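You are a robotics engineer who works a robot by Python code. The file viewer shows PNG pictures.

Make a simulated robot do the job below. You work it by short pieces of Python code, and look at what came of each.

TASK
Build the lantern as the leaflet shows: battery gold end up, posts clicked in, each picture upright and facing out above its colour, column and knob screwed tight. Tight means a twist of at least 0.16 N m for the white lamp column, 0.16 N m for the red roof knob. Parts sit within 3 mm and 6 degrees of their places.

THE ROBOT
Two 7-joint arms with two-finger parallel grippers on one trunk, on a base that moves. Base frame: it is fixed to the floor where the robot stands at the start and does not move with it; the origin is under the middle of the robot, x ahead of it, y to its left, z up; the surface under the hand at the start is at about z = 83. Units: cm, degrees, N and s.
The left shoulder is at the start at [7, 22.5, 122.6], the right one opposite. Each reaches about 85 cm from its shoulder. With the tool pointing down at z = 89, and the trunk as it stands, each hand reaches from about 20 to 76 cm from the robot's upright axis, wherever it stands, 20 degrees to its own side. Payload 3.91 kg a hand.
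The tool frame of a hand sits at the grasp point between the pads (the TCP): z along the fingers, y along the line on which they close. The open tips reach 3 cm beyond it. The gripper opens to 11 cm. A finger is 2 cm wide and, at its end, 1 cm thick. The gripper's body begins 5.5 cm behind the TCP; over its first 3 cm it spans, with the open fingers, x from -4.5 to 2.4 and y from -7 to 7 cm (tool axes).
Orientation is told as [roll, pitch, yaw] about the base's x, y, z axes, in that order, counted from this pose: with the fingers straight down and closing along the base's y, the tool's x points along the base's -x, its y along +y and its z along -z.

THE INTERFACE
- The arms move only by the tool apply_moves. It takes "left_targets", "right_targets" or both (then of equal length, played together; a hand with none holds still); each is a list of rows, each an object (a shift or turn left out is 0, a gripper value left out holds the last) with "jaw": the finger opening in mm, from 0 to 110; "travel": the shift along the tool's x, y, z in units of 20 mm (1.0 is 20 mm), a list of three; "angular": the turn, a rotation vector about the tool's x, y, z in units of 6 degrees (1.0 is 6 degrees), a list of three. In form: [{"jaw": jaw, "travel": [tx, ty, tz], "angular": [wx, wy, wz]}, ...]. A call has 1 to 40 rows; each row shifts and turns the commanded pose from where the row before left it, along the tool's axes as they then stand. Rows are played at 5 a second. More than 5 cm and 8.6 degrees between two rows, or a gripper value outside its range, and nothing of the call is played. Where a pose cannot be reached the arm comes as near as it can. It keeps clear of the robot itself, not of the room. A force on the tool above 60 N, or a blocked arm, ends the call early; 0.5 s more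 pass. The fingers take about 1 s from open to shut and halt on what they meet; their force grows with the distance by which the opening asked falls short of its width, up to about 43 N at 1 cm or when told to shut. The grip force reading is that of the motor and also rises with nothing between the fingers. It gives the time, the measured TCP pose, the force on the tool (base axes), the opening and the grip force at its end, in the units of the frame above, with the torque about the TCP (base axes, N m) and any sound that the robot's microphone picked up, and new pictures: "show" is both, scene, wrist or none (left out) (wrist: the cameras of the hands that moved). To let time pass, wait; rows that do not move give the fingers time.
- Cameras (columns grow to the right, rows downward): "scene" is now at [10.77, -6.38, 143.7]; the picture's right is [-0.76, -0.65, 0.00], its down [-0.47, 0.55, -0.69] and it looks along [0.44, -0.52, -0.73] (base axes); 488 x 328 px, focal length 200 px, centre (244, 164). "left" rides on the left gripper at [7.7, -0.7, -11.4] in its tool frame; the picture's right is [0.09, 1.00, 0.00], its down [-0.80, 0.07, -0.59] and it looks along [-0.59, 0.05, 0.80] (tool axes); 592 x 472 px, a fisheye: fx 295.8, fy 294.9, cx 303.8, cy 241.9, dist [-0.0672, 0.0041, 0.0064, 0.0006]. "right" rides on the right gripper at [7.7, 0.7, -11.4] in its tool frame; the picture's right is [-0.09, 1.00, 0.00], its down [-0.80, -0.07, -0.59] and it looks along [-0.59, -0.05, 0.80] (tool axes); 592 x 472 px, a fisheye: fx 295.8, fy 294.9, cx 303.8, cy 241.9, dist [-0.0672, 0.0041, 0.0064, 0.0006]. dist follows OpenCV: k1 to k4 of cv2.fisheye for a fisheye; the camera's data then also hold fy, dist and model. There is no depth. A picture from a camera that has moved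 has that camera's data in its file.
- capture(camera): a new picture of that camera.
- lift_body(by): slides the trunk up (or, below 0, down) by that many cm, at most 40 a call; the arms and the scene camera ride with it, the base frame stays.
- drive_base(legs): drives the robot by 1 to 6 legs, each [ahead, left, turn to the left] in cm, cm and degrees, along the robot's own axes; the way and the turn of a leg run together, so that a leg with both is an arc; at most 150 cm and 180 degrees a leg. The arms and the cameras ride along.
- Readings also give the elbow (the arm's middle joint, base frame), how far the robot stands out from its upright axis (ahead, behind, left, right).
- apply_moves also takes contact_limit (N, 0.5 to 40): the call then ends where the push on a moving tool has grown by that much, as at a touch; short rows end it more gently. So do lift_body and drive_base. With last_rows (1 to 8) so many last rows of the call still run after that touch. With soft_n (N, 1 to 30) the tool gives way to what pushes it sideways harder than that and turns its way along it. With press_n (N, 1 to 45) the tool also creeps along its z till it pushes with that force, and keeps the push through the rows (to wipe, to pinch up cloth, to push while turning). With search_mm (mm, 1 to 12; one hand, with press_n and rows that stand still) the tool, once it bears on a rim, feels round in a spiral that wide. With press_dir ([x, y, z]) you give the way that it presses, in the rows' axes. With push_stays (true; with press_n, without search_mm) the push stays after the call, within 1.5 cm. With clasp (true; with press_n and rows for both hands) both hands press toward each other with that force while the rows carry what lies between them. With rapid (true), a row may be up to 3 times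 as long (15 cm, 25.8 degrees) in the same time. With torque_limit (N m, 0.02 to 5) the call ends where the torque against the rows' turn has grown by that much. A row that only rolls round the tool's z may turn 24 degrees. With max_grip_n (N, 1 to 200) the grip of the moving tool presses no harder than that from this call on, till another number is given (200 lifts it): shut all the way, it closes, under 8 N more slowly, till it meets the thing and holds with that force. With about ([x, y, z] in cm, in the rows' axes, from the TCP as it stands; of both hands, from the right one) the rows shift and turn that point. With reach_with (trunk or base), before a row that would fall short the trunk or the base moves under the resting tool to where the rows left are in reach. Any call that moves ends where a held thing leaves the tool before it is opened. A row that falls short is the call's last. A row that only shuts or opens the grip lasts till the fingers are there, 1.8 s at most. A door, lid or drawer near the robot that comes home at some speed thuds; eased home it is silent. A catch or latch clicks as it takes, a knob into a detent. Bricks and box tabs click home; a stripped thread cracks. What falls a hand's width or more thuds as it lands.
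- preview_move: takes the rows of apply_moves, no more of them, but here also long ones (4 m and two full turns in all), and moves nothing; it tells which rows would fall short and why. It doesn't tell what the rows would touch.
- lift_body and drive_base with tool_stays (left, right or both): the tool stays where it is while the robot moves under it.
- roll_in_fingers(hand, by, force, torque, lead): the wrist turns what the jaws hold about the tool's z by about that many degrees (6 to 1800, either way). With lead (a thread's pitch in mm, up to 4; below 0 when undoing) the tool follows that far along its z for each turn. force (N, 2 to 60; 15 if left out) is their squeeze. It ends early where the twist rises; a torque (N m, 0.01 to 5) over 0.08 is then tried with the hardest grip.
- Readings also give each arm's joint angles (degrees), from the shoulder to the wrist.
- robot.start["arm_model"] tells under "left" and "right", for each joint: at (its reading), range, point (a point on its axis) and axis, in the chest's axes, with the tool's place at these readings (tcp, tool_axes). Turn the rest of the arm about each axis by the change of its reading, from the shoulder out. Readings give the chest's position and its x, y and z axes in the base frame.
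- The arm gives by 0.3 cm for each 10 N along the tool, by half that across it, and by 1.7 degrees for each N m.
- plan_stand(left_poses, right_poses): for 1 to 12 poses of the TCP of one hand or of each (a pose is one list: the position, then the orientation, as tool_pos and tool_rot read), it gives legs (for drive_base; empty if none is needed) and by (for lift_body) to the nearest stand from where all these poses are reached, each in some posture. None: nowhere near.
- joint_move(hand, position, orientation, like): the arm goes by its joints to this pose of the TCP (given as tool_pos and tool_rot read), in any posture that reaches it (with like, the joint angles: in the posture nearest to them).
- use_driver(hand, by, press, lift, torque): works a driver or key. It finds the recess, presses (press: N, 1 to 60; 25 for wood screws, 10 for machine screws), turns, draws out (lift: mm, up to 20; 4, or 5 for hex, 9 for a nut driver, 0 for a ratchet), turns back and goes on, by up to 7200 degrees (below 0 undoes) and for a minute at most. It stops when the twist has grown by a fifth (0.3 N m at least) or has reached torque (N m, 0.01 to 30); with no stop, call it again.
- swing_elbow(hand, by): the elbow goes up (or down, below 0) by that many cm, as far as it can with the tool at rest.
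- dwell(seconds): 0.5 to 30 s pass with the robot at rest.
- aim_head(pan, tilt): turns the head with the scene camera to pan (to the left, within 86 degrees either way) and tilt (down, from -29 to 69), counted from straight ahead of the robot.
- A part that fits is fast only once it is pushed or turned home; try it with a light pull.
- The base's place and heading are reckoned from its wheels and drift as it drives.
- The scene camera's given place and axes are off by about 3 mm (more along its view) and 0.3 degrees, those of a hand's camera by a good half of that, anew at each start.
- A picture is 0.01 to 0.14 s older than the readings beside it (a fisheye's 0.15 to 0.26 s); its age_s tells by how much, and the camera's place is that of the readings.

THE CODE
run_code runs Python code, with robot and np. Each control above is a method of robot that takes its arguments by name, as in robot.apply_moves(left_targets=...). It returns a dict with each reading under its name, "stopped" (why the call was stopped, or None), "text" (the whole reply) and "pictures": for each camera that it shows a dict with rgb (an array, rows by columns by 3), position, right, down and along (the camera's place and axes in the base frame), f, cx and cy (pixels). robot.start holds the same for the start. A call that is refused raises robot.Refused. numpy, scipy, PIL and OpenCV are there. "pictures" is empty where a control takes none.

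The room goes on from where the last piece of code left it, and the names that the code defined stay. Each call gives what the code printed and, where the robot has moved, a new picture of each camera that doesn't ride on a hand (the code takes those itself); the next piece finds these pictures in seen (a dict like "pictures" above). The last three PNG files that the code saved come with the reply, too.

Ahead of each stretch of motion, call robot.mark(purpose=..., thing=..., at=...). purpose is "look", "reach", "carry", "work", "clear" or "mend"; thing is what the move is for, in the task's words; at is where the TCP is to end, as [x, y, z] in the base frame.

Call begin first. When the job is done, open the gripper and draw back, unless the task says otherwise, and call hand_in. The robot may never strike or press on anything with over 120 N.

Request:
begin()

```text
The code runs in /workdir/runs/start0.
clock: 0.0
left_tool_pos: [51.26, -1.14, 109.19]
left_tool_rot: [0.1, 0.1, 0.0]
left_wrist_force: [-0.8, -0.5, 1.3]
left_moment: [0.02, 0.01, 0.0]
left_finger_gap: 10.99
left_gripper_force: 0.1
left_joint angles: [118.6, 4.1, -106.8, 75.4, -83.7, 31.1, 158.7]
left_elbow: [33.68, 22.83, 136.25]
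right_tool_pos: [43.53, -45.9, 118.4]
right_tool_rot: [0.1, 0.0, 0.0]
right_wrist_force: [0.3, 0.7, 0.7]
right_moment: [-0.02, 0.0, 0.03]
right_finger_gap: 10.99
right_gripper_force: 0.1
right_joint angles: [-12.0, 136.0, 11.2, 89.9, -84.0, 44.6, 102.2]
right_elbow: [13.45, -42.98, 143.43]
trunk travel left (down, up): [-72.1, 21.9]
robot x, y, heading: [0.24, -0.08, 0.3]
stands out: [56.1, 26.5, 29.6, 52.9]
chest position: [0.43, -0.27, 122.45]
chest axes: [[1.0, 0.0, -0.004], [0.0, 1.0, 0.0019], [0.004, -0.0019, 1.0]]
head pan, tilt: [-49.6, 46.4]
at 0 s; pictures: scene
```

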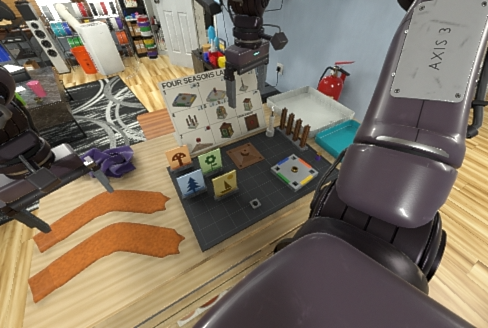

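```python
from PIL import Image
import cv2, json
print(robot.start.keys())
print(robot.start['arm_model'])
def save(p,name,scale=1,crop=None):
    im=Image.fromarray(p['rgb'])
    if crop: im=im.crop(crop)
    if scale!=1: im=im.resize((int(im.width*scale),int(im.height*scale)),Image.LANCZOS)
    im.save(name)
r=robot.capture(camera='scene'); print(r.keys()); s0=r['pictures']['scene']
print({k:v for k,v in s0.items() if k!='rgb'})
save(s0,'s0.png',5,(140,50,370,260))
R0=robot.capture(camera='right')['pictures']['right']; save(R0,'r0.png',2)
L0=robot.capture(camera='left')['pictures']['left']; save(L0,'l0.png',2)
print({k:v for k,v in R0.items() if k!='rgb'})
```

```text
dict_keys(['stopped', 'text', 'clock', 'left_tool_pos', 'left_tool_rot', 'left_wrist_force', 'left_moment', 'left_finger_gap', 'left_gripper_force', 'left_joint angles', 'left_elbow', 'right_tool_pos', 'right_tool_rot', 'right_wrist_force', 'right_moment', 'right_finger_gap', 'right_gripper_force', 'right_joint angles', 'right_elbow', 'trunk travel left (down, up)', 'robot x, y, heading', 'stands out', 'chest position', 'chest axes', 'head pan, tilt', 'pictures', 'arm_model'])
{'left': {'at': [118.64, 4.15, -106.79, 75.37, -83.68, 31.09, 158.71], 'range': [[-66.0, 170.0], [-23.0, 147.0], [-147.0, 147.0], [2.0, 144.0], [-84.0, 84.0], [-115.0, 115.0], [-172.0, 172.0]], 'point': [[6.51, 15.74, 0.02], [6.51, 22.74, 0.0], [14.37, 23.4, 4.34], [33.11, 23.02, 14.01], [46.5, -2.17, 12.51], [50.15, -0.78, 6.11], [50.19, -0.8, 0.61]], 'axis': [[0.0, -1.0, 0.0019], [-0.4829, 0.0017, 0.8757], [-0.8734, -0.0732, -0.4815], [0.444, 0.2865, -0.849], [-0.7946, -0.312, -0.5209], [-0.3627, 0.9319, -0.0049], [-0.0066, 0.0027, 1.0]], 'slides': [False, False, False, False, False, False, False], 'tcp': [50.28, -0.83, -12.89],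 'tool_axes': [[-1.0, 0.0003, -0.0066], [0.0003, 1.0, -0.0027], [0.0066, -0.0027, -1.0]]}, 'right': {'at': [-11.98, 135.98, 11.15, 89.92, -83.98, 44.64, 102.24], 'range': [[-66.0, 170.0], [-23.0, 147.0], [-147.0, 147.0], [2.0, 144.0], [-84.0, 84.0], [-115.0, 115.0], [-172.0, 172.0]], 'point': [[6.51, -15.26, 0.08], [6.51, -22.26, 0.09], [7.82, -28.51, 6.44], [12.87, -42.79, 21.11], [41.33, -40.25, 20.61], [42.48, -45.41, 15.29], [42.52, -45.42, 9.79]], 'axis': [[0.0, -1.0, 0.0019], [-0.9791, 0.0004, 0.2036], [0.1464, -0.6935, 0.7054], [-0.0506, 0.7069, 0.7055], [0.1449, -0.6937, 0.7055], [0.9774, 0.2113, 0.007], [0.0077, -0.0024, -1.0]], 'slides': [False, False, False, False, False, False, False], 'tcp': [42.63, -45.46, -3.71], 'tool_axes': [[-1.0, 0.0006, -0.0077], [0.0006, 1.0, -0.0024], [0.0077, -0.0024, -1.0]]}}
dict_keys(['stopped', 'text', 'taken', 'pictures'])
{'position': array([ 10.77,  -6.38, 143.7 ]), 'right': array([-0.7617, -0.648 ,  0.0018]), 'down': array([-0.4721,  0.553 , -0.6865]), 'along': array([ 0.4438, -0.5238, -0.7271]), 'f': 199.7, 'cx': 244.0, 'cy': 164.0, 'age_s': 0.135}
{'position': array([ 35.8 , -45.24, 129.82]), 'right': array([0.089 , 0.9961, 0.001 ]), 'down': array([ 0.8016, -0.0722,  0.5934]), 'along': array([ 0.5911, -0.052 , -0.8049]), 'f': 295.8, 'cx': 303.8, 'cy': 241.9, 'fy': 294.9, 'dist': array([-0.0672,  0.0041,  0.0064,  0.0006]), 'model': 'fisheye', 'age_s': 0.192}
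at 0 s; pictures: s0.png, r0.png, l0.png
```

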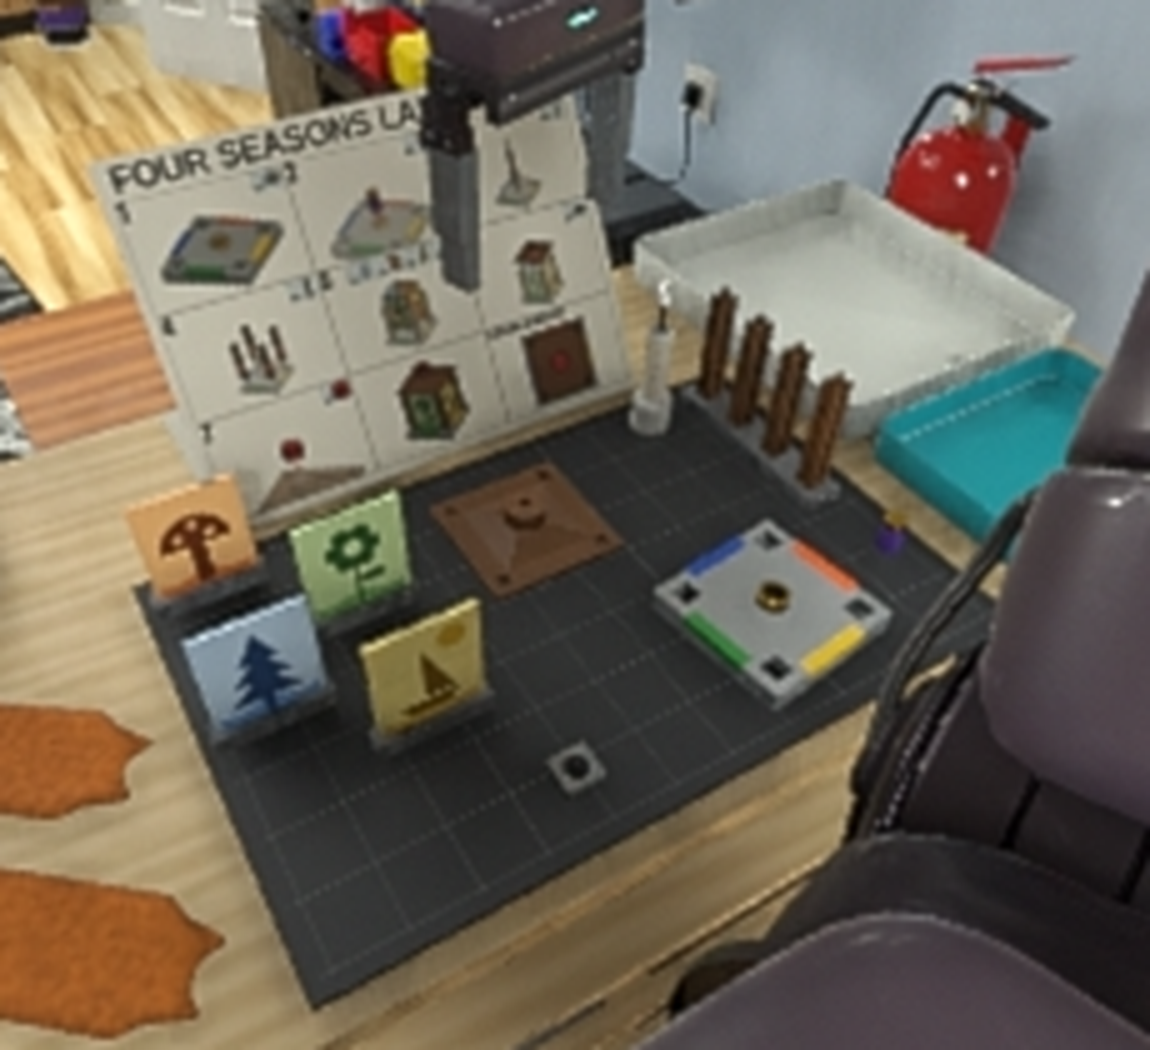

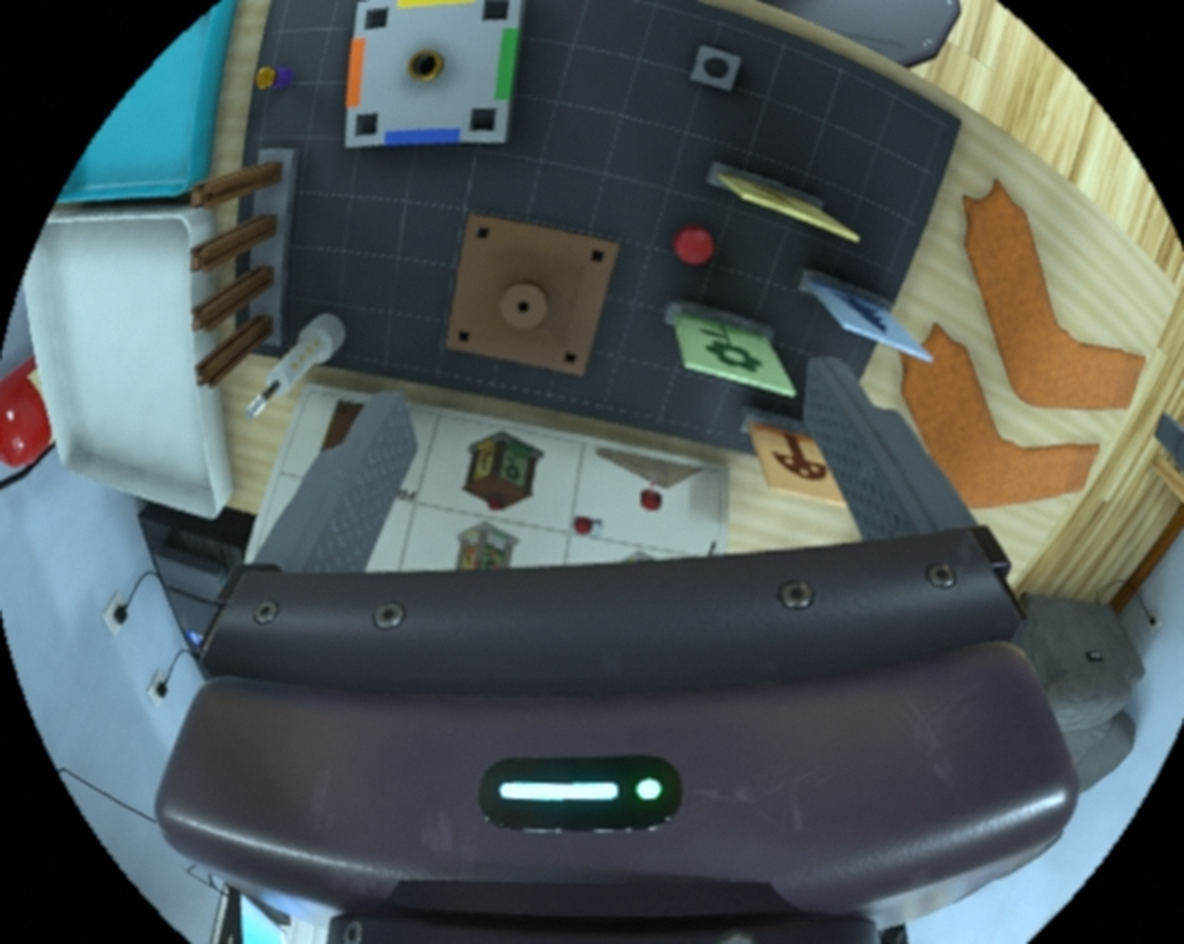

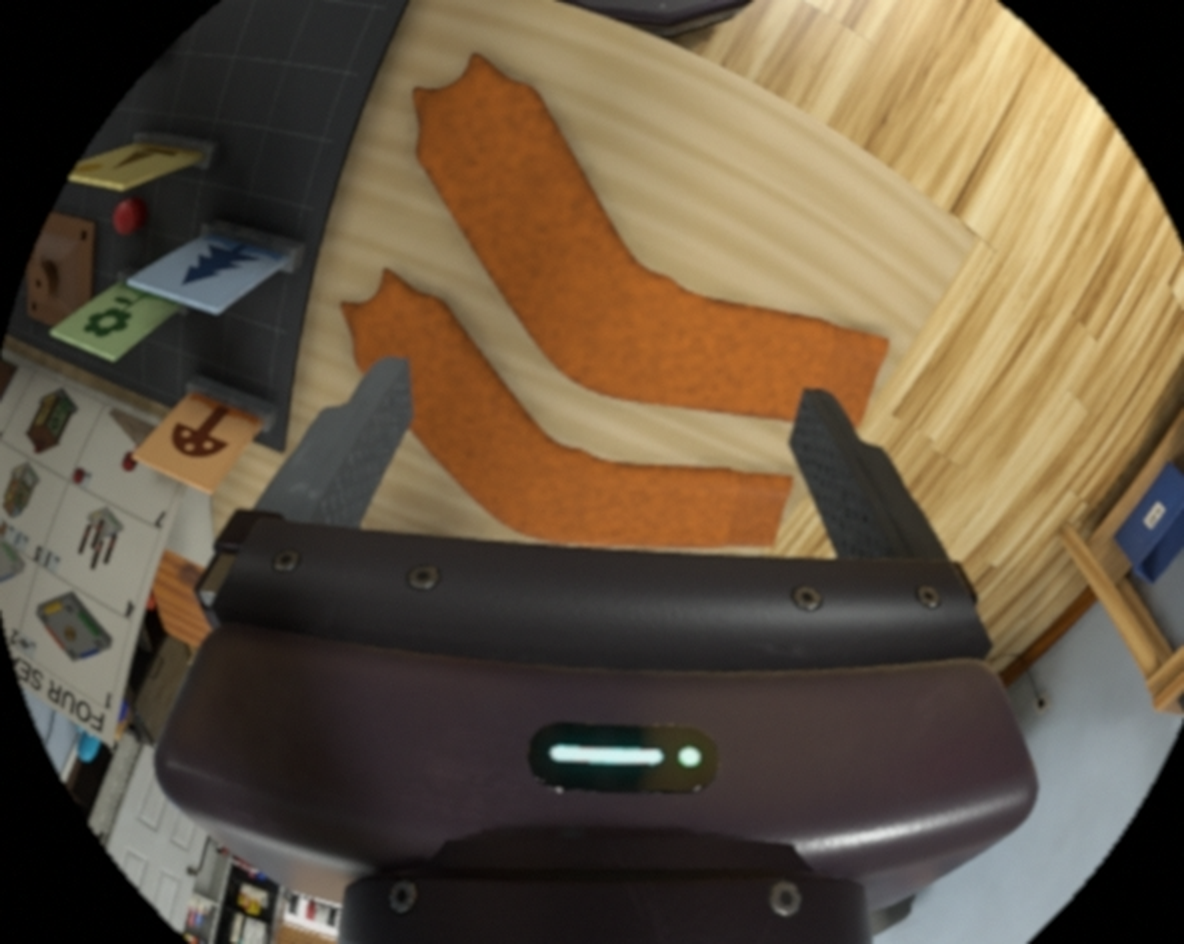

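```python
from scipy.spatial.transform import Rotation as Rot
from PIL import ImageDraw
def camR(p): return np.array([p['right'],p['down'],p['along']],float)
def proj(p,X):
    X=np.asarray(X,float); c=(X-np.array(p['position']))@camR(p).T
    if p.get('model')=='fisheye':
        r=np.hypot(c[...,0],c[...,1]); th=np.arctan2(r,c[...,2]); k=p['dist']
        td=th*(1+k[0]*th**2+k[1]*th**4+k[2]*th**6+k[3]*th**8)
        s=td/np.maximum(r,1e-9)
        return np.stack([p['f']*c[...,0]*s+p['cx'],p['fy']*c[...,1]*s+p['cy']],-1)
    return np.stack([p['f']*c[...,0]/c[...,2]+p['cx'],p['f']*c[...,1]/c[...,2]+p['cy']],-1)
def ray(p,u,v):
    if p.get('model')=='fisheye':
        x=(u-p['cx'])/p['f']; y=(v-p['cy'])/p['fy']; td=np.hypot(x,y); th=td; k=p['dist']
        for i in range(30): th=td/(1+k[0]*th**2+k[1]*th**4+k[2]*th**6+k[3]*th**8)
        d=np.array([x/td*np.sin(th),y/td*np.sin(th),np.cos(th)])
    else:
        d=np.array([(u-p['cx'])/p['f'],(v-p['cy'])/p['f'],1.]); d/=np.linalg.norm(d)
    return camR(p).T@d
def onz(p,u,v,z):
    d=ray(p,u,v); o=np.array(p['position'],float); return o+d*(z-o[2])/d[2]
def tri(obs):
    A=np.zeros((3,3));b=np.zeros(3)
    for p,u,v in obs:
        d=ray(p,u,v); M=np.eye(3)-np.outer(d,d); A+=M; b+=M@np.array(p['position'],float)
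    X=np.linalg.solve(A,b)
    return X,[np.round(proj(p,X)-[u,v],1) for p,u,v in obs]
def plane_view(p,O,ex,ey,w,h,res):
    a=np.arange(int(w*res))/res; b=np.arange(int(h*res))/res
    X=np.array(O)+a[None,:,None]*np.array(ex)+b[:,None,None]*np.array(ey)
    uv=proj(p,X).astype(np.float32)
    return cv2.remap(p['rgb'],uv[...,0],uv[...,1],cv2.INTER_CUBIC)
def ortho(p,z,x0,x1,y0,y1,res,name=None,grid=5,gain=1):
    # up = +x, left = +y
    im=plane_view(p,[x1,y1,z],[0,-1,0],[-1,0,0],y1-y0,x1-x0,res)
    im=Image.fromarray(np.clip(im*float(gain),0,255).astype(np.uint8)); d=ImageDraw.Draw(im)
    if grid:
        for x in np.arange(np.ceil(x0/grid)*grid,x1,grid):
            d.text((2,(x1-x)*res-5),'%g'%x,fill=(255,255,0))
            for y in np.arange(np.ceil(y0/grid)*grid,y1,grid):
                u,v=(y1-y)*res,(x1-x)*res
                d.line([u-3,v,u+3,v],fill=(255,0,255)); d.line([u,v-3,u,v+3],fill=(255,0,255))
        for y in np.arange(np.ceil(y0/grid)*grid,y1,grid): d.text(((y1-y)*res-8,2),'%g'%y,fill=(255,255,0))
    if name: im.save(name)
    return im
ortho(R0,83.3,15,75,-85,-10,15,'a.png')
ortho(s0,83.3,15,75,-85,-10,15,'b.png')
save(s0,'c.png',10,(155,60,275,160))
```

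```text
at 0 s; pictures: a.png, b.png, c.png
```

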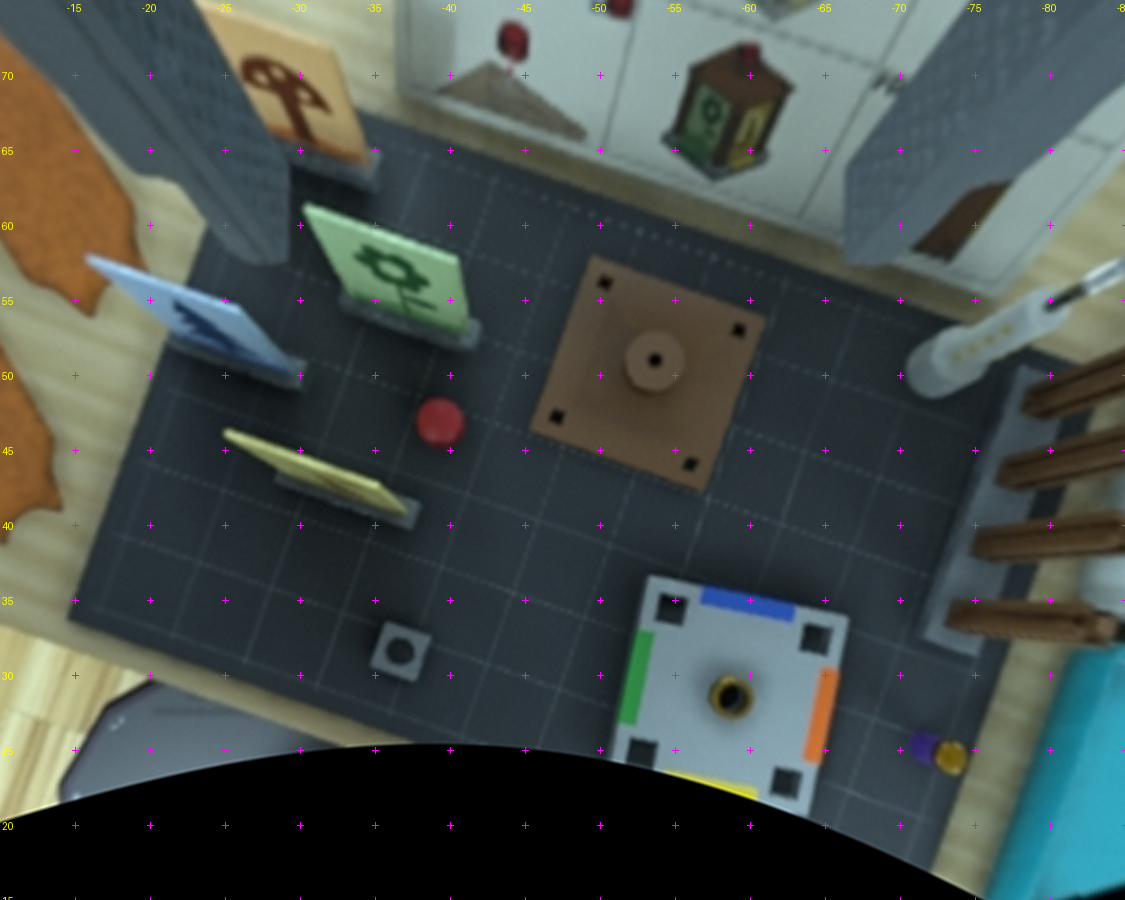

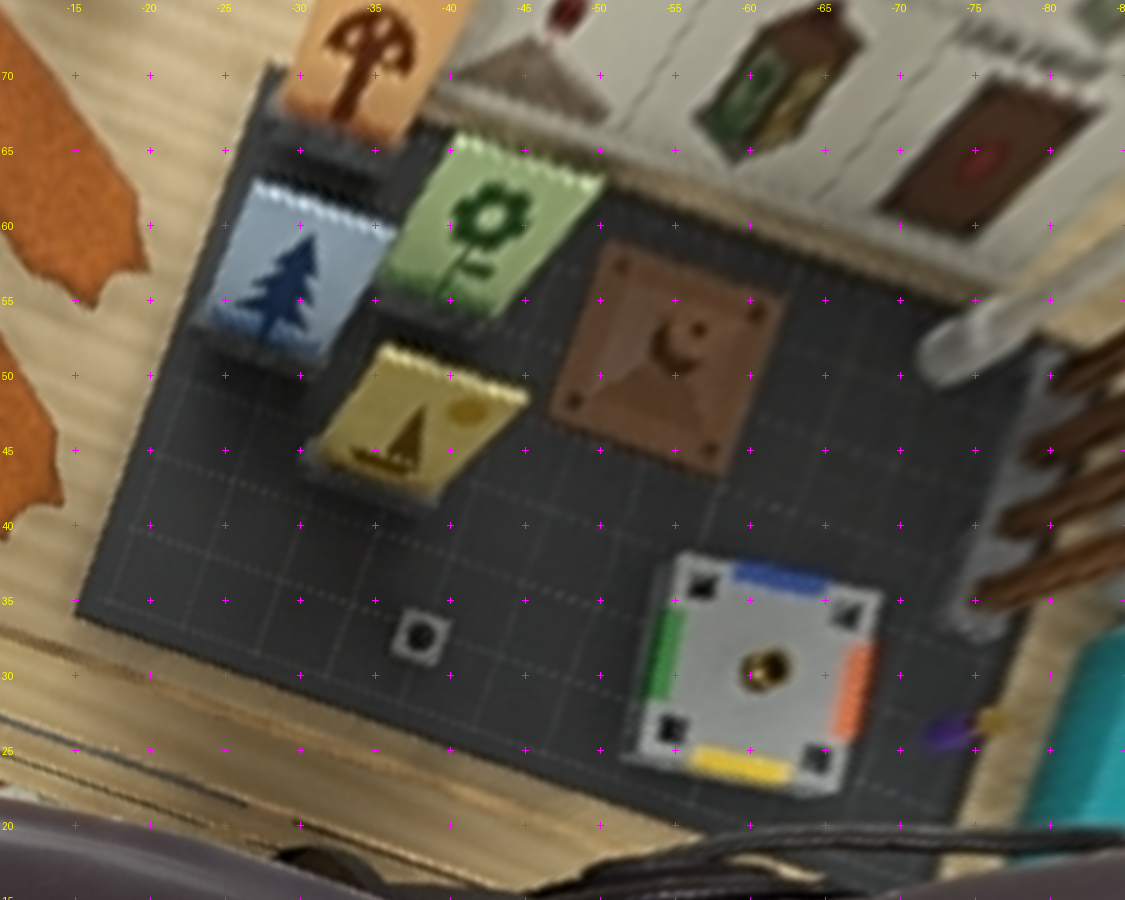

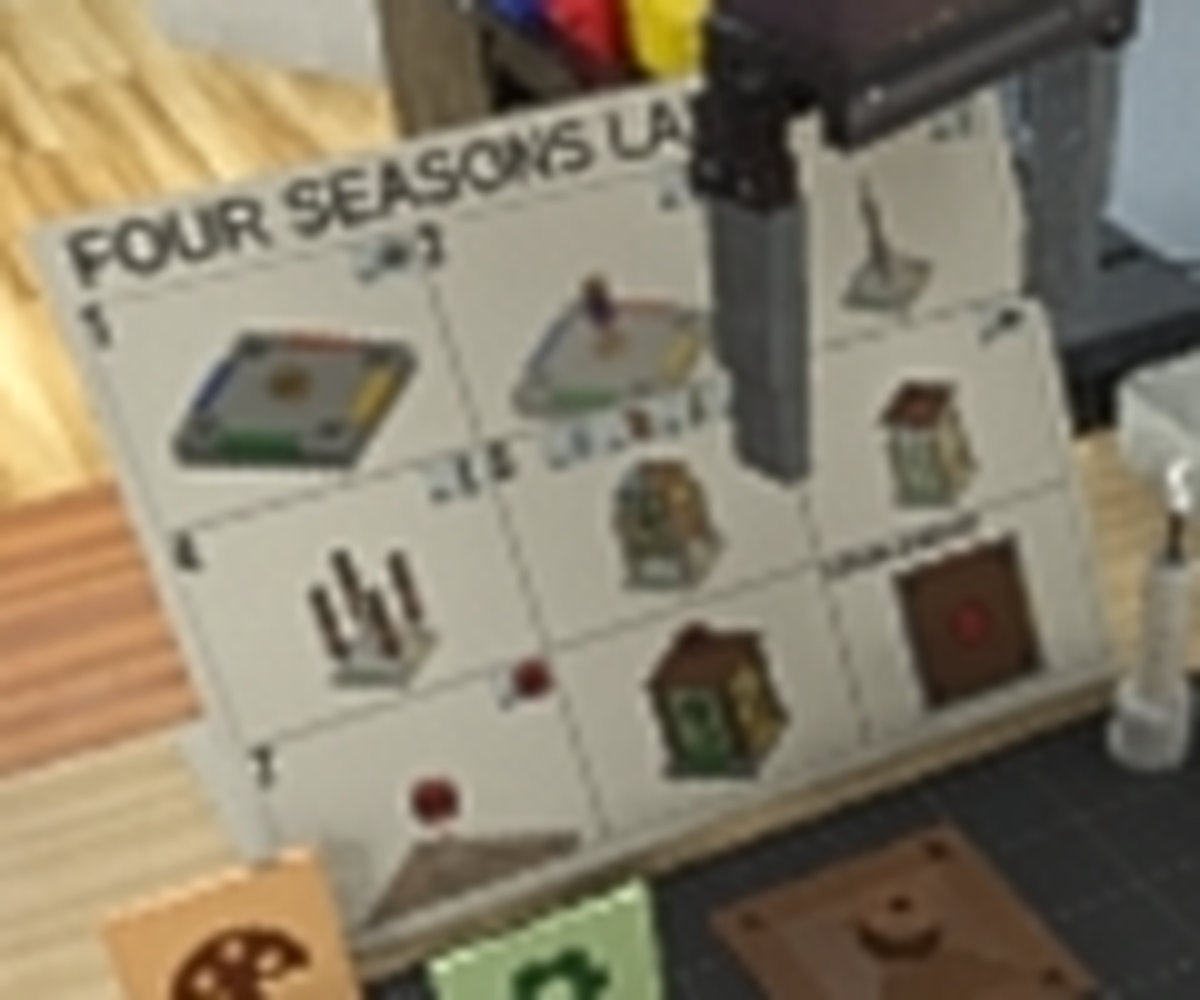

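```python
S=lambda u,v:(s0,140+u/5-0.5+0.1,50+v/5-0.5+0.1)
Rr=lambda u,v:(R0,u/2-0.25,v/2-0.25)
Ll=lambda u,v:(L0,u/2-0.25,v/2-0.25)
for n,o in dict(socket=[S(695,95),Rr(120,612)],coltop=[S(665,285),Rr(252,411)],post1top=[S(840,378),Rr(193,197)],post4top=[S(725,290),Rr(200,381)],
  batt=[S(897,518),Rr(265,78)],boss=[S(773,592),Rr(425,64)],rooftop=[S(524,502),Rr(523,307)],roofhole=[S(503,580),Rr(597,256)],matcorner=[S(317,1008),Rr(961,121)],
  blueL=[S(183,640),Rr(931,358),Ll(222,312)],blueR=[S(303,594),Rr(848,325),Ll(129,283)],yelL=[S(361,645),Rr(858,239),Ll(122,189)],basecorner=[S(768,520),Rr(346,146)],
  leafTL=[S(92,160),Ll(108,738)],block=[S(577,765),Rr(716,67)]).items():
    X,e=tri(o); print(n,X.round(1),e)
save(s0,'a.png',3)
save(R0,'b.png',6,(80,0,280,220))
```

```text
socket [  92.3 -143.1   82.8] [array([0. , 0.4]), array([-0.3,  0.6])]
coltop [ 49.5 -70.3 100. ] [array([0.2, 0. ]), array([0.3, 0.3])]
post1top [ 33.9 -72.7  96.8] [array([ 0.2, -0.1]), array([0.4, 0.3])]
post4top [ 47.3 -76.6  97.6] [array([0., 0.]), array([-0.1,  0.1])]
batt [ 25.6 -70.7  87.9] [array([-0.3,  0.1]), array([-0.7, -0.2])]
boss [ 29.1 -57.5  87.7] [array([-0.,  0.]), array([-0.1,  0. ])]
rooftop [ 49.7 -52.7  87.9] [array([0.4, 0.1]), array([0.6, 0.8])]
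roofhole [ 47.  -47.   85.1] [array([0.4, 0.1]), array([0.6, 0.8])]
matcorner [ 33.7 -15.   84. ] [array([-0.3, -0.1]), array([-0.3, -0.5])]
blueL [ 52.8 -22.9  94.5] [array([0. , 1.7]), array([-0. ,  2.4]), array([-2.8,  0.4])]
blueR [ 50.1 -30.4  94.7] [array([-0.2,  1.2]), array([-0.5,  1.8]), array([-1.9, -0.1])]
yelL [ 44.  -29.9  94.7] [array([-0. ,  1.2]), array([-0.2,  2.4]), array([-1.9, -0.4])]
basecorner [ 33.9 -64.9  86.8] [array([-0.2,  0.1]), array([-0.5, -0.2])]
leafTL [ 84.5 -42.8 109.1] [array([1.3, 1.4]), array([0.5, 3.4])]
block [ 31.8 -37.   85.5] [array([ 0.1, -0. ]), array([0.1, 0.1])]
at 0 s; pictures: a.png, b.png
```

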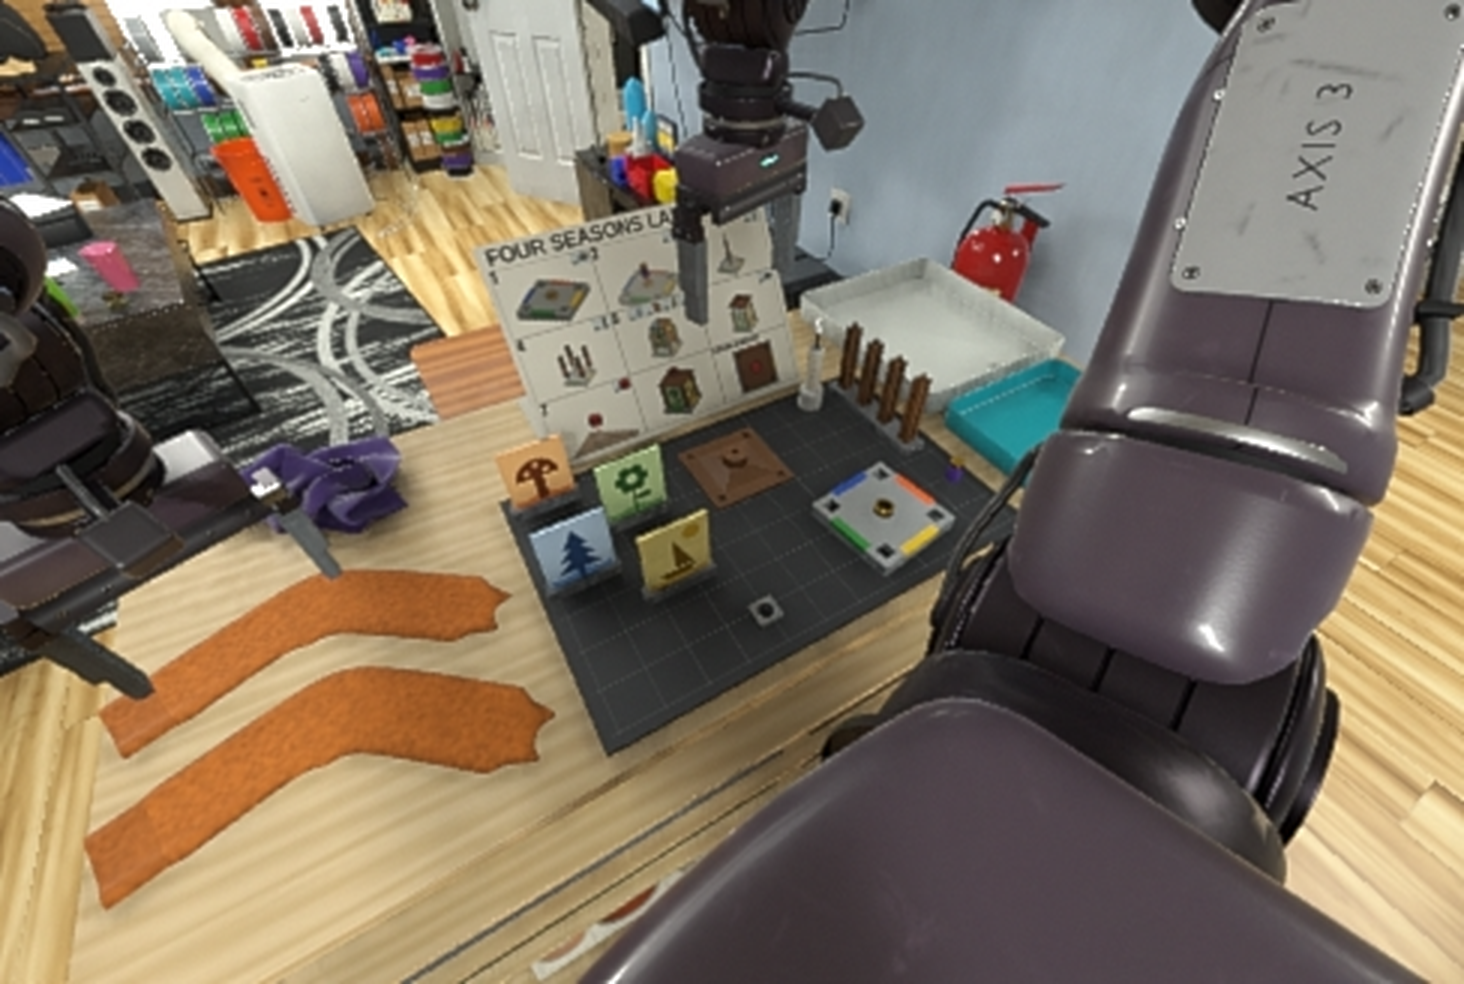

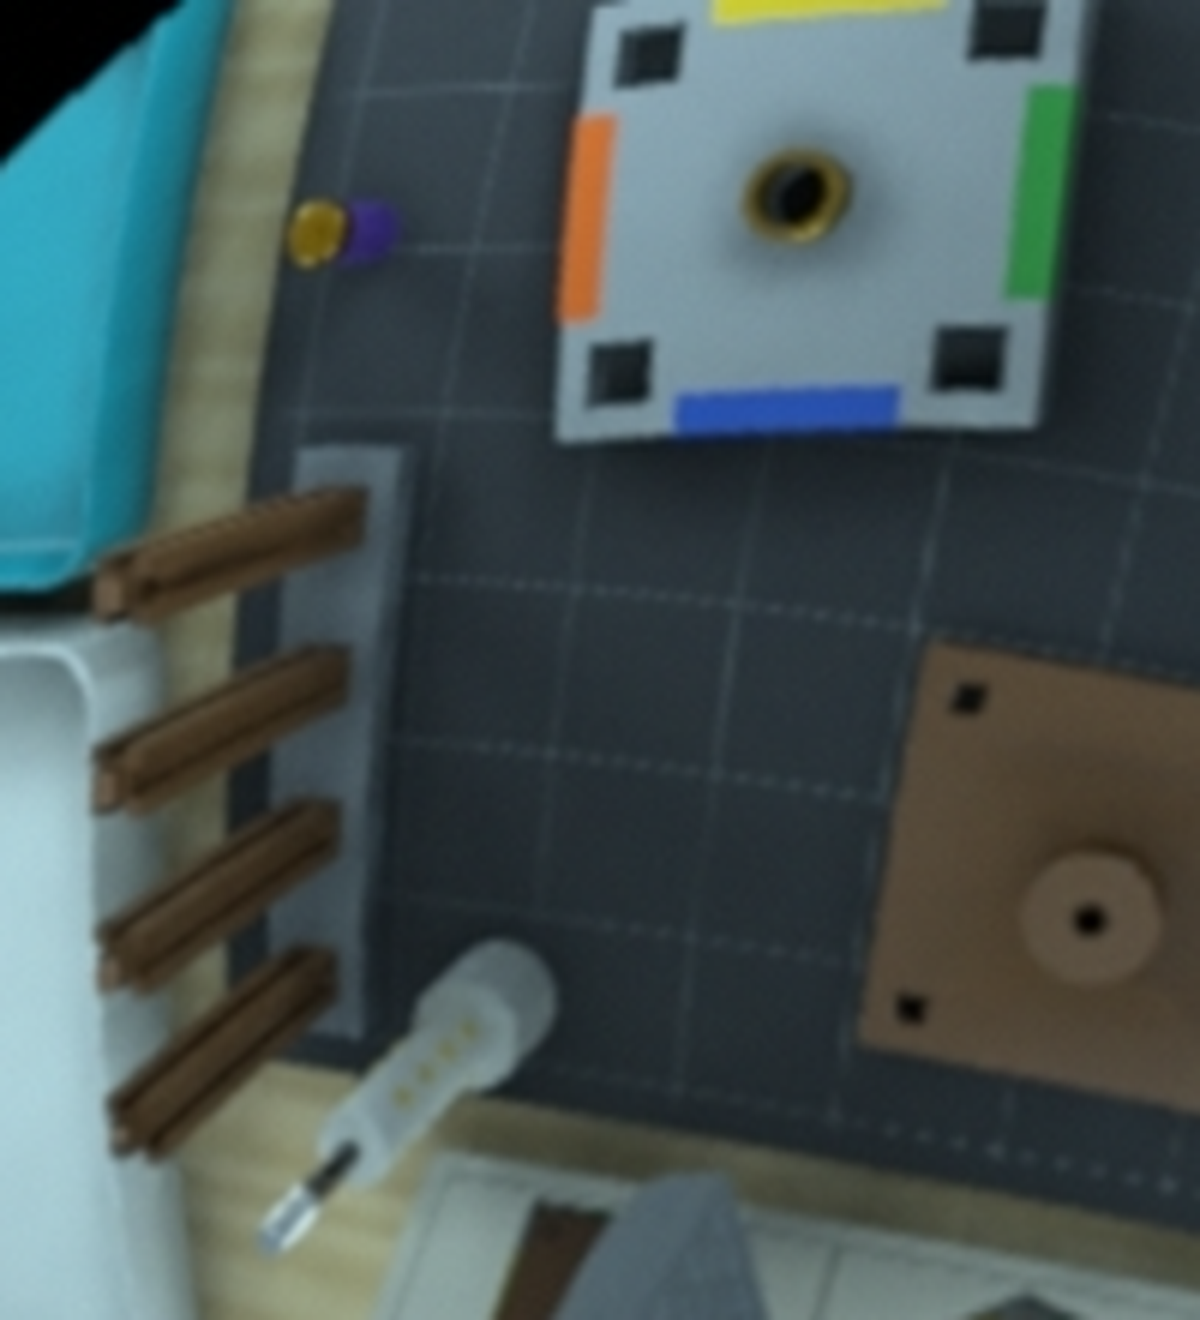

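```python
from scipy.optimize import least_squares
AM=robot.start['arm_model']
def fk(h,q):
    m=AM[h]; R=np.eye(3); t=np.zeros(3); pts=[]
    for i in range(7):
        a=np.array(m['axis'][i]); a=a/np.linalg.norm(a); p=np.array(m['point'][i])
        pts.append(R@p+t)
        Ri=Rot.from_rotvec(a*np.radians(q[i]-m['at'][i])).as_matrix()
        t=R@(p-Ri@p)+t; R=R@Ri
    return R@np.array(m['tcp'])+t, R@np.array(m['tool_axes']).T, np.array(pts)
RD=np.diag([-1.,1,-1])
def Rof(rpy): return Rot.from_euler('xyz',rpy,degrees=True).as_matrix()@RD
def rpyof(R): return Rot.from_matrix(R@RD.T).as_euler('xyz',degrees=True)
def ik(h,P,R,q0):
    rg=np.array(AM[h]['range'])
    def f(q):
        p,r,_=fk(h,q)
        return np.r_[p-P,Rot.from_matrix(r@R.T).as_rotvec()*30,(q-q0)*0.002]
    s=least_squares(f,np.clip(q0,rg[:,0]+.01,rg[:,1]-.01),bounds=(rg[:,0],rg[:,1]),max_nfev=60)
    return s.x,np.linalg.norm(s.fun[:6])
th=np.radians(-18); U=np.array([np.cos(th),np.sin(th)]); V=np.array([-np.sin(th),np.cos(th)])
P=dict(base=(29.1,-57.5),batt=(25.6,-70.7),col=(49.5,-70.3),p1=(33.9,-72.7),p4=(47.3,-76.6),roof=(49.7,-52.7),knob=(46.3,-39.6),yel=(42.7,-33.7),blue=(51.5,-26.6),green=(53.8,-37.5),orange=(64,-32))
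PM={k:np.array([np.dot(v,U),np.dot(v,V)]) for k,v in P.items()}
print({k:v.round(1) for k,v in PM.items()})
for v0 in (-30,-40):
  print('stand v',v0)
  for h,ks in (('right',['base','batt','col','p4','roof','knob','yel']),('left',['base','roof','knob','yel','blue','orange'])):
    for k in ks:
        p=np.r_[PM[k]-[0,v0],95-122.45]
        q,e=ik(h,p,Rof([0,0,0]),np.array(AM[h]['at']))
        print(h,k,q.round(0),round(e,2))
```

```text
{'base': array([ 45.4, -45.7]), 'batt': array([ 46.2, -59.3]), 'col': array([ 68.8, -51.6]), 'p1': array([ 54.7, -58.7]), 'p4': array([ 68.7, -58.2]), 'roof': array([ 63.6, -34.8]), 'knob': array([ 56.3, -23.4]), 'yel': array([ 51. , -18.9]), 'blue': array([57.2, -9.4]), 'green': array([ 62.8, -19. ]), 'orange': array([ 70.8, -10.7])}
stand v -30
right base [-63. 147.  53. 108. -63.  15. 161.] 0.0
right batt [-49. 137.  29. 107. -54.  20. 144.] 0.0
right col [-66. 147.  47.  76. -53.  23. 137.] 10.28
right p4 [-66. 147.  42.  70. -53.  28. 131.] 8.44
right roof [-66. 147.  57.  93. -53.  16. 153.] 14.36
right knob [-66. 147.  62. 106. -51.  12. 166.] 18.01
right yel [-66. 147.  65. 112. -50.  11. 172.] 19.36
left base [ 102.  -21. -112.   58.  -73.   23.  171.] 0.0
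left roof [  98.  -23. -147.   28.  -56.   54.  156.] 1.62
left knob [ 104.    9. -118.   69.  -71.   22.  150.] 0.0
left yel [ 107.   23. -117.   89.  -70.   16.  155.] 0.0
left blue [ 107.   27. -124.   75.  -69.   21.  138.] 0.0
left orange [  94.   -2. -147.   21.  -62.   53.  126.] 2.5
stand v -40
right base [-66. 147.  61. 112. -62.  12. 168.] 5.87
right batt [-56. 147.  41. 108. -55.  19. 158.] 0.0
right col [-66. 147.  53.  85. -52.  19. 145.] 14.07
right p4 [-66. 147.  49.  79. -53.  22. 140.] 11.3
right roof [-66. 147.  60.  99. -49.  14. 160.] 20.27
right knob [-66. 147.  65. 110. -46.  11. 170.] 25.06
right yel [-66. 147.  66. 114. -45.  10. 172.] 26.89
left base [ 102.   -0. -108.   82.  -74.   14.  172.] 0.0
left roof [ 101.  -10. -139.   38.  -63.   46.  144.] 0.0
left knob [ 107.   23. -121.   77.  -70.   20.  143.] 0.0
left yel [ 110.   37. -122.   93.  -70.   15.  145.] 0.0
left blue [ 110.   36. -129.   73.  -69.   23.  126.] 0.0
left orange [  94.    6. -147.   20.  -63.   53.  116.] 2.73
at 0 s; pictures: none, as the robot has not moved
```

```python
def ikm(h,P,R,q0):
    rg=np.array(AM[h]['range']); mid=rg.mean(1); half=(rg[:,1]-rg[:,0])/2
    def f(q):
        p,r,_=fk(h,q)
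        return np.r_[p-P,Rot.from_matrix(r@R.T).as_rotvec()*30,((q-mid)/half)**5*0.1]
    s=least_squares(f,np.clip(q0,rg[:,0]+.01,rg[:,1]-.01),bounds=(rg[:,0],rg[:,1]),max_nfev=40)
    return s.x,np.linalg.norm(s.fun[:6])
for dz in (0,10,18):
  for v0 in (-36,):
    print('stand v',v0,'dz',dz)
    for h,ks in (('right',[('base',90,88),('base',90,108),('batt',90,89),('col',90,94),('p4',90,95),('p4',90,108),('roof',90,89)]),('left',[('base',-90,88),('base',-90,110),('roof',-90,89),('knob',-90,88),('yel',-90,95),('orange',-90,95),('orange',-90,108)])):
        for k,yaw,z in ks:
            p=np.r_[PM[k]-[0,v0],z-122.45-dz]
            q,e=ikm(h,p,Rof([0,0,yaw]),np.array([80,30,-100,80,-60,20,60.]))
            print(h,k,z,q.round(0),round(e,2),'elbow',(fk(h,q)[2][3]+[0,0,122.45+dz]).round(0))
```

```text
stand v -36 dz 0
right base 88 [ 100.   25. -118.   99.  -65.    5.   73.] 0.0 elbow [ 34. -33. 126.]
right base 108 [ 134.   23. -123.  105.  -66.   35.   77.] 0.0 elbow [ 28. -33. 141.]
right batt 89 [ 102.   47. -119.  102.  -68.    4.   54.] 0.0 elbow [ 28. -43. 126.]
right col 94 [  94.   -5. -147.   22.  -63.   53.   40.] 1.24 elbow [ 36. -18. 123.]
right p4 95 [  95.    1. -147.   22.  -65.   54.   32.] 0.9 elbow [ 37. -22. 123.]
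right p4 108 [ 109.    2. -147.   27.  -77.   58.   24.] 2.13 elbow [ 35. -22. 131.]
right roof 89 [  89.  -21. -147.   22.  -58.   50.   59.] 0.82 elbow [ 34. -10. 120.]
left base 88 [  95.  -10. -115.   70.  -67.   14.   82.] 0.0 elbow [ 36.  16. 124.]
left base 110 [ 131.  -10. -117.   78.  -64.   47.   89.] 0.0 elbow [ 29.  16. 141.]
left roof 89 [  89.  -19. -147.   22.  -59.   50.   56.] 0.29 elbow [ 34.  12. 120.]
left knob 88 [  96.   17. -119.   70.  -66.   15.   55.] 0.0 elbow [ 36.  30. 125.]
left yel 95 [ 111.   31. -123.   93.  -68.   17.   61.] 0.0 elbow [ 32.  37. 131.]
left orange 95 [  94.    3. -147.   20.  -63.   53.   30.] 2.5 elbow [ 37.  23. 123.]
left orange 108 [ 108.    4. -147.   25.  -75.   56.   23.] 3.68 elbow [ 36.  24. 130.]
stand v -36 dz 10
right base 88 [  81.   24. -112.   87.  -63.   -7.   63.] 0.0 elbow [ 34. -33. 127.]
right base 108 [ 117.   25. -121.  105.  -65.   19.   78.] 0.0 elbow [ 32. -33. 145.]
right batt 89 [  80.   45. -110.   91.  -64.   -7.   46.] 0.0 elbow [ 29. -42. 128.]
right col 94 [  82.   -6. -147.   17.  -53.   48.   45.] 2.12 elbow [ 36. -18. 127.]
right p4 95 [  83.    0. -147.   17.  -54.   49.   38.] 1.55 elbow [ 36. -21. 127.]
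right p4 108 [  98.    1. -147.   23.  -68.   55.   30.] 0.98 elbow [ 36. -22. 135.]
right roof 89 [  77.  -21. -147.   17.  -51.   42.   60.] 2.61 elbow [ 33. -11. 125.]
left base 88 [  76.  -12. -110.   54.  -69.   -2.   69.] 0.0 elbow [ 34.  15. 125.]
left base 110 [ 116.  -10. -116.   78.  -65.   32.   89.] 0.0 elbow [ 33.  16. 145.]
left roof 89 [  77.  -19. -147.   17.  -51.   42.   58.] 2.05 elbow [ 33.  12. 125.]
left knob 88 [  80.   14. -112.   56.  -64.    5.   45.] 0.0 elbow [ 35.  28. 127.]
left yel 95 [  93.   30. -117.   85.  -66.    5.   55.] 0.0 elbow [ 33.  36. 133.]
left orange 95 [  83.    3. -147.   16.  -52.   49.   37.] 3.14 elbow [ 36.  23. 127.]
left orange 108 [  97.    3. -147.   22.  -66.   54.   28.] 2.57 elbow [ 36.  23. 135.]
stand v -36 dz 18
right base 88 [  65.   21. -104.   73.  -61.  -15.   50.] 0.0 elbow [ 32. -31. 128.]
right base 108 [ 103.   25. -119.  100.  -65.    8.   74.] 0.0 elbow [ 34. -33. 146.]
right batt 89 [  64.   40. -100.   78.  -60.  -13.   36.] 0.0 elbow [ 28. -40. 130.]
right col 94 [  74.   -5. -147.   14.  -45.   43.   48.] 3.86 elbow [ 35. -18. 131.]
right p4 95 [  75.    0. -147.   13.  -45.   45.   43.] 3.12 elbow [ 35. -21. 131.]
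right p4 108 [  89.    0. -147.   19.  -60.   51.   35.] 1.04 elbow [ 36. -21. 138.]
right roof 89 [  68.  -19. -147.   13.  -44.   35.   61.] 5.0 elbow [ 32. -11. 129.]
left base 88 [ 54. -16. -80.  31. -66. -33.  36.] 0.0 elbow [ 30.  13. 124.]
left base 110 [ 102.  -10. -114.   74.  -68.   18.   85.] 0.0 elbow [ 35.  16. 146.]
left roof 89 [  68.  -18. -147.   13.  -44.   36.   60.] 4.42 elbow [ 32.  12. 129.]
left knob 88 [  65.    6. -101.   34.  -63.   -3.   29.] 0.0 elbow [ 34.  24. 128.]
left yel 95 [  78.   28. -110.   75.  -63.   -3.   47.] 0.0 elbow [ 33.  35. 134.]
left orange 95 [  75.    2. -147.   13.  -43.   45.   42.] 4.69 elbow [ 35.  23. 131.]
left orange 108 [  89.    3. -147.   18.  -58.   51.   33.] 2.64 elbow [ 36.  23. 138.]
at 0 s; pictures: none, as the robot has not moved
```

```python
robot.mark(purpose='look',thing='table edge and lantern kit',at=[43.5,-45.9,118.4])
r=robot.aim_head(pan=-6,tilt=55); s1=r['pictures']['scene']; print(r['text'])
save(s1,'a.png',3)
```

```text
clock: 1.5
left_tool_pos: [51.25, -1.14, 109.16]
left_tool_rot: [0.1, 0.1, 0.0]
left_wrist_force: [0.1, -0.7, 0.4]
left_moment: [0.0, -0.02, 0.03]
left_finger_gap: 10.99
left_gripper_force: 0.1
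left_joint angles: [118.6, 4.1, -106.8, 75.3, -83.7, 31.1, 158.7]
left_elbow: [33.62, 22.66, 136.72]
right_tool_pos: [43.55, -45.88, 118.4]
right_tool_rot: [0.1, 0.1, 0.0]
right_wrist_force: [-0.3, 1.2, 0.7]
right_moment: [0.01, -0.01, 0.0]
right_finger_gap: 10.99
right_gripper_force: 0.1
right_joint angles: [-12.1, 136.0, 11.2, 89.8, -84.0, 44.8, 102.2]
right_elbow: [13.47, -42.96, 143.54]
trunk travel left (down, up): [-72.1, 21.9]
robot x, y, heading: [0.24, -0.08, 0.3]
stands out: [56.1, 26.5, 29.6, 52.9]
chest position: [0.44, -0.26, 122.45]
chest axes: [[1.0, 0.0, -0.004], [0.0, 1.0, 0.0019], [0.004, -0.0019, 1.0]]
head pan, tilt: [-6.0, 55.1]
at 2 s; pictures: scene, a.png
```

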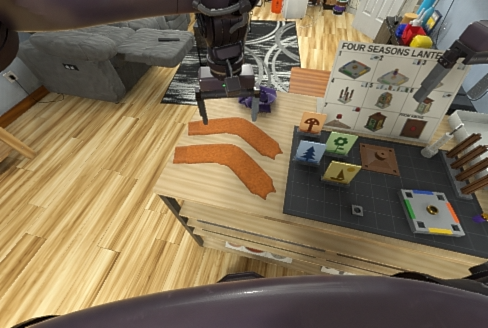

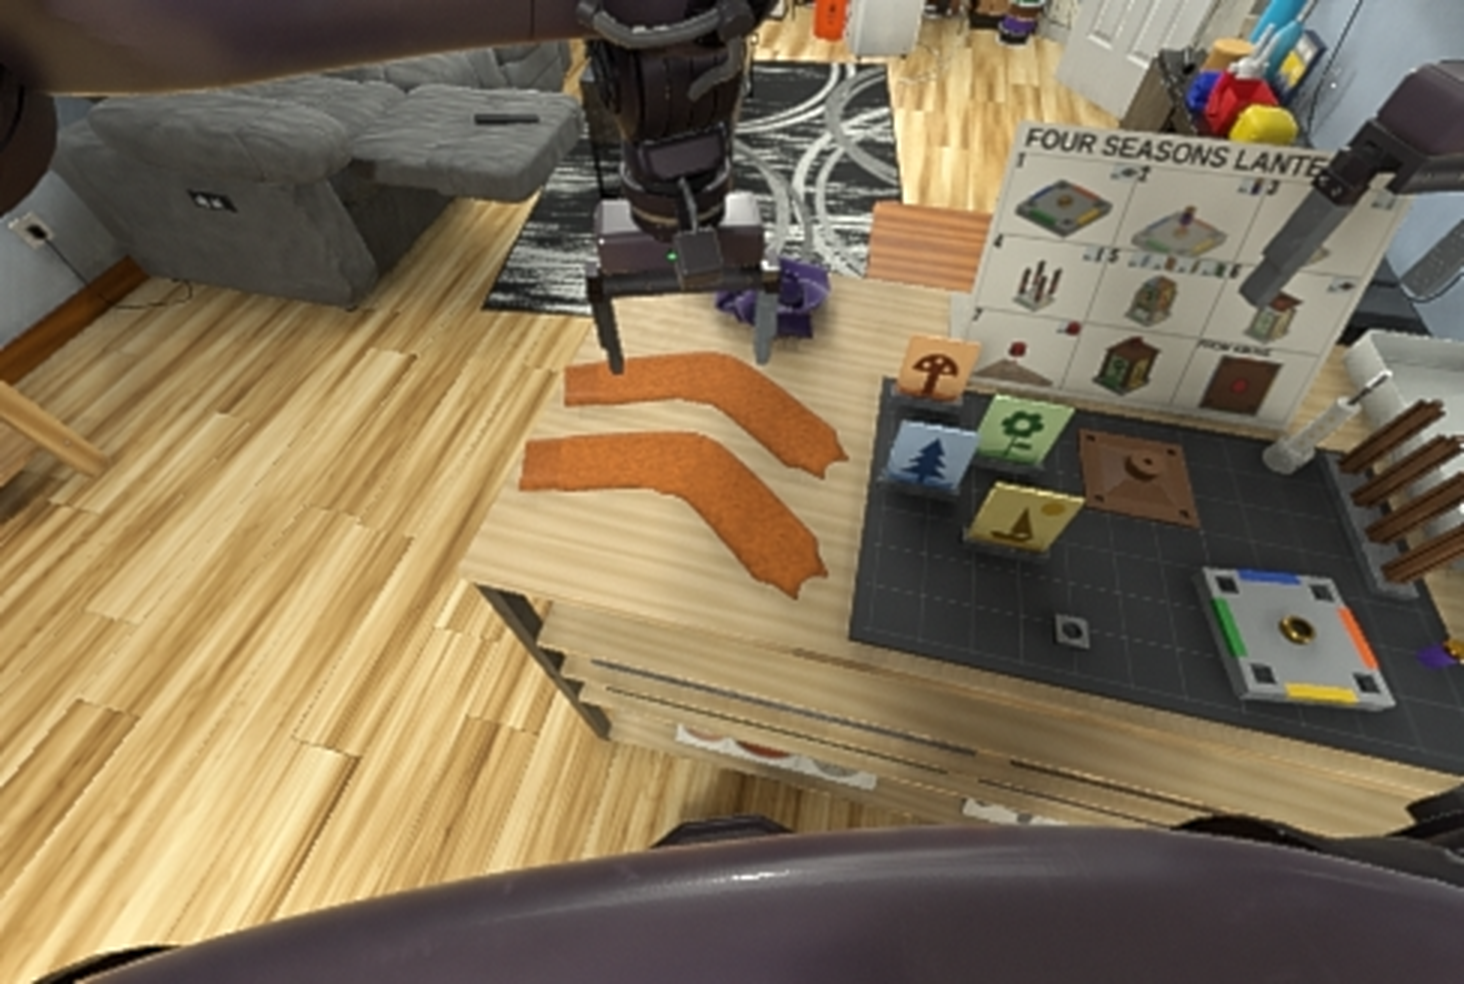

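```python
print(s1['position'])
for z in (10,20,30,40):
    print(z,[onz(s1,u/3,v/3,z).round(1) for u,v in ((680,822),(760,818),(790,833),(655,845))],[onz(R0,u/2,v/2,z).round(1) for u,v in ((915,65),(945,45),(960,8))],[onz(L0,u/2,v/2,z).round(1) for u,v in ((665,37),(720,25),(750,2))])
a=onz(s1,460/3,574/3,83.3); b=onz(s1,1400/3,785/3,83.3); print(a,b,np.degrees(np.arctan2(*(a-b)[:2])),a[:2]@U,b[:2]@U)
a=onz(s1,850/3,637/3,83.5); b=onz(s1,1440/3,768/3,83.5); print(a,b,np.degrees(np.arctan2(*(a-b)[:2])),a[:2]@U,b[:2]@U)
c=onz(s1,606/3,740/3,0); print(c,c[:2]@U)
print(tri([(s1,975/3,752/3),(s0,722/3,795/3)]))
ortho(s1,20,0,60,-40,40,10,'a.png',gain=1.5); ortho(R0,20,0,60,-40,40,10,'b.png',gain=1.5); ortho(L0,20,0,60,-40,40,10,'c.png',gain=1.5)
LP=[[64,-32,95,0,0,-108],[64,-32,105,0,0,-108],[29.1,-57.5,90,0,0,-108],[29.1,-57.5,108,0,0,-108]]
RP=[[47.3,-76.6,95,0,0,72],[47.3,-76.6,102,0,0,72],[49.5,-70.3,95,0,0,72],[29.1,-57.5,90,0,0,72],[49.7,-52.7,89,0,0,72]]
print(robot.plan_stand(left_poses=LP,right_poses=RP))
```

```text
[ 12.73  -1.02 142.55]
10 [array([27.2,  7.8, 10. ]), array([26.3, -7.7, 10. ]), array([ 23.2, -13.2,  10. ]), array([23.9, 12.8, 10. ])] [array([19.2, 22. , 10. ]), array([12.2, 30.5, 10. ]), array([ 1.1, 35.7, 10. ])] [array([25.4,  6.9, 10. ]), array([21. , 16.5, 10. ]), array([14.5, 21.5, 10. ])]
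20 [array([26.1,  7.2, 20. ]), array([25.3, -7.2, 20. ]), array([ 22.4, -12.3,  20. ]), array([23. , 11.8, 20. ])] [array([20.6, 16.4, 20. ]), array([14.2, 24.2, 20. ]), array([ 4. , 28.9, 20. ])] [array([27. ,  6.1, 20. ]), array([23. , 14.8, 20. ]), array([17.1, 19.4, 20. ])]
30 [array([25.1,  6.5, 30. ]), array([24.2, -6.7, 30. ]), array([ 21.6, -11.3,  30. ]), array([22.2, 10.7, 30. ])] [array([22. , 10.7, 30. ]), array([16.1, 17.9, 30. ]), array([ 6.9, 22.2, 30. ])] [array([28.7,  5.3, 30. ]), array([25. , 13.2, 30. ]), array([19.8, 17.3, 30. ])]
40 [array([24. ,  5.8, 40. ]), array([23.2, -6.2, 40. ]), array([ 20.8, -10.4,  40. ]), array([21.4,  9.7, 40. ])] [array([23.3,  5.1, 40. ]), array([18.1, 11.5, 40. ]), array([ 9.8, 15.4, 40. ])] [array([30.3,  4.5, 40. ]), array([27.1, 11.5, 40. ]), array([22.4, 15.2, 40. ])]
[45.74458967 25.66565788 83.3       ] [ 15.37852964 -61.46958419  83.3       ] 19.21311063510437 35.57456563350514 33.62099697655149
[ 34.0804555  -15.34973807  83.5       ] [ 16.29091173 -65.89837953  83.5       ] 19.388459935605976 37.15576921008561 35.85729693143143
[46.31938148 24.17020139  0.        ] 36.58334660319122
(array([ 17.56833274, -13.53192711, 110.88878923]), [array([0.1, 1.1]), array([-0.6, -0.8])])
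{'stopped': None, 'text': 'legs: None\nby: None', 'legs': None, 'by': None, 'pictures': {}}
at 2 s; pictures: scene, a.png, b.png, c.png
```

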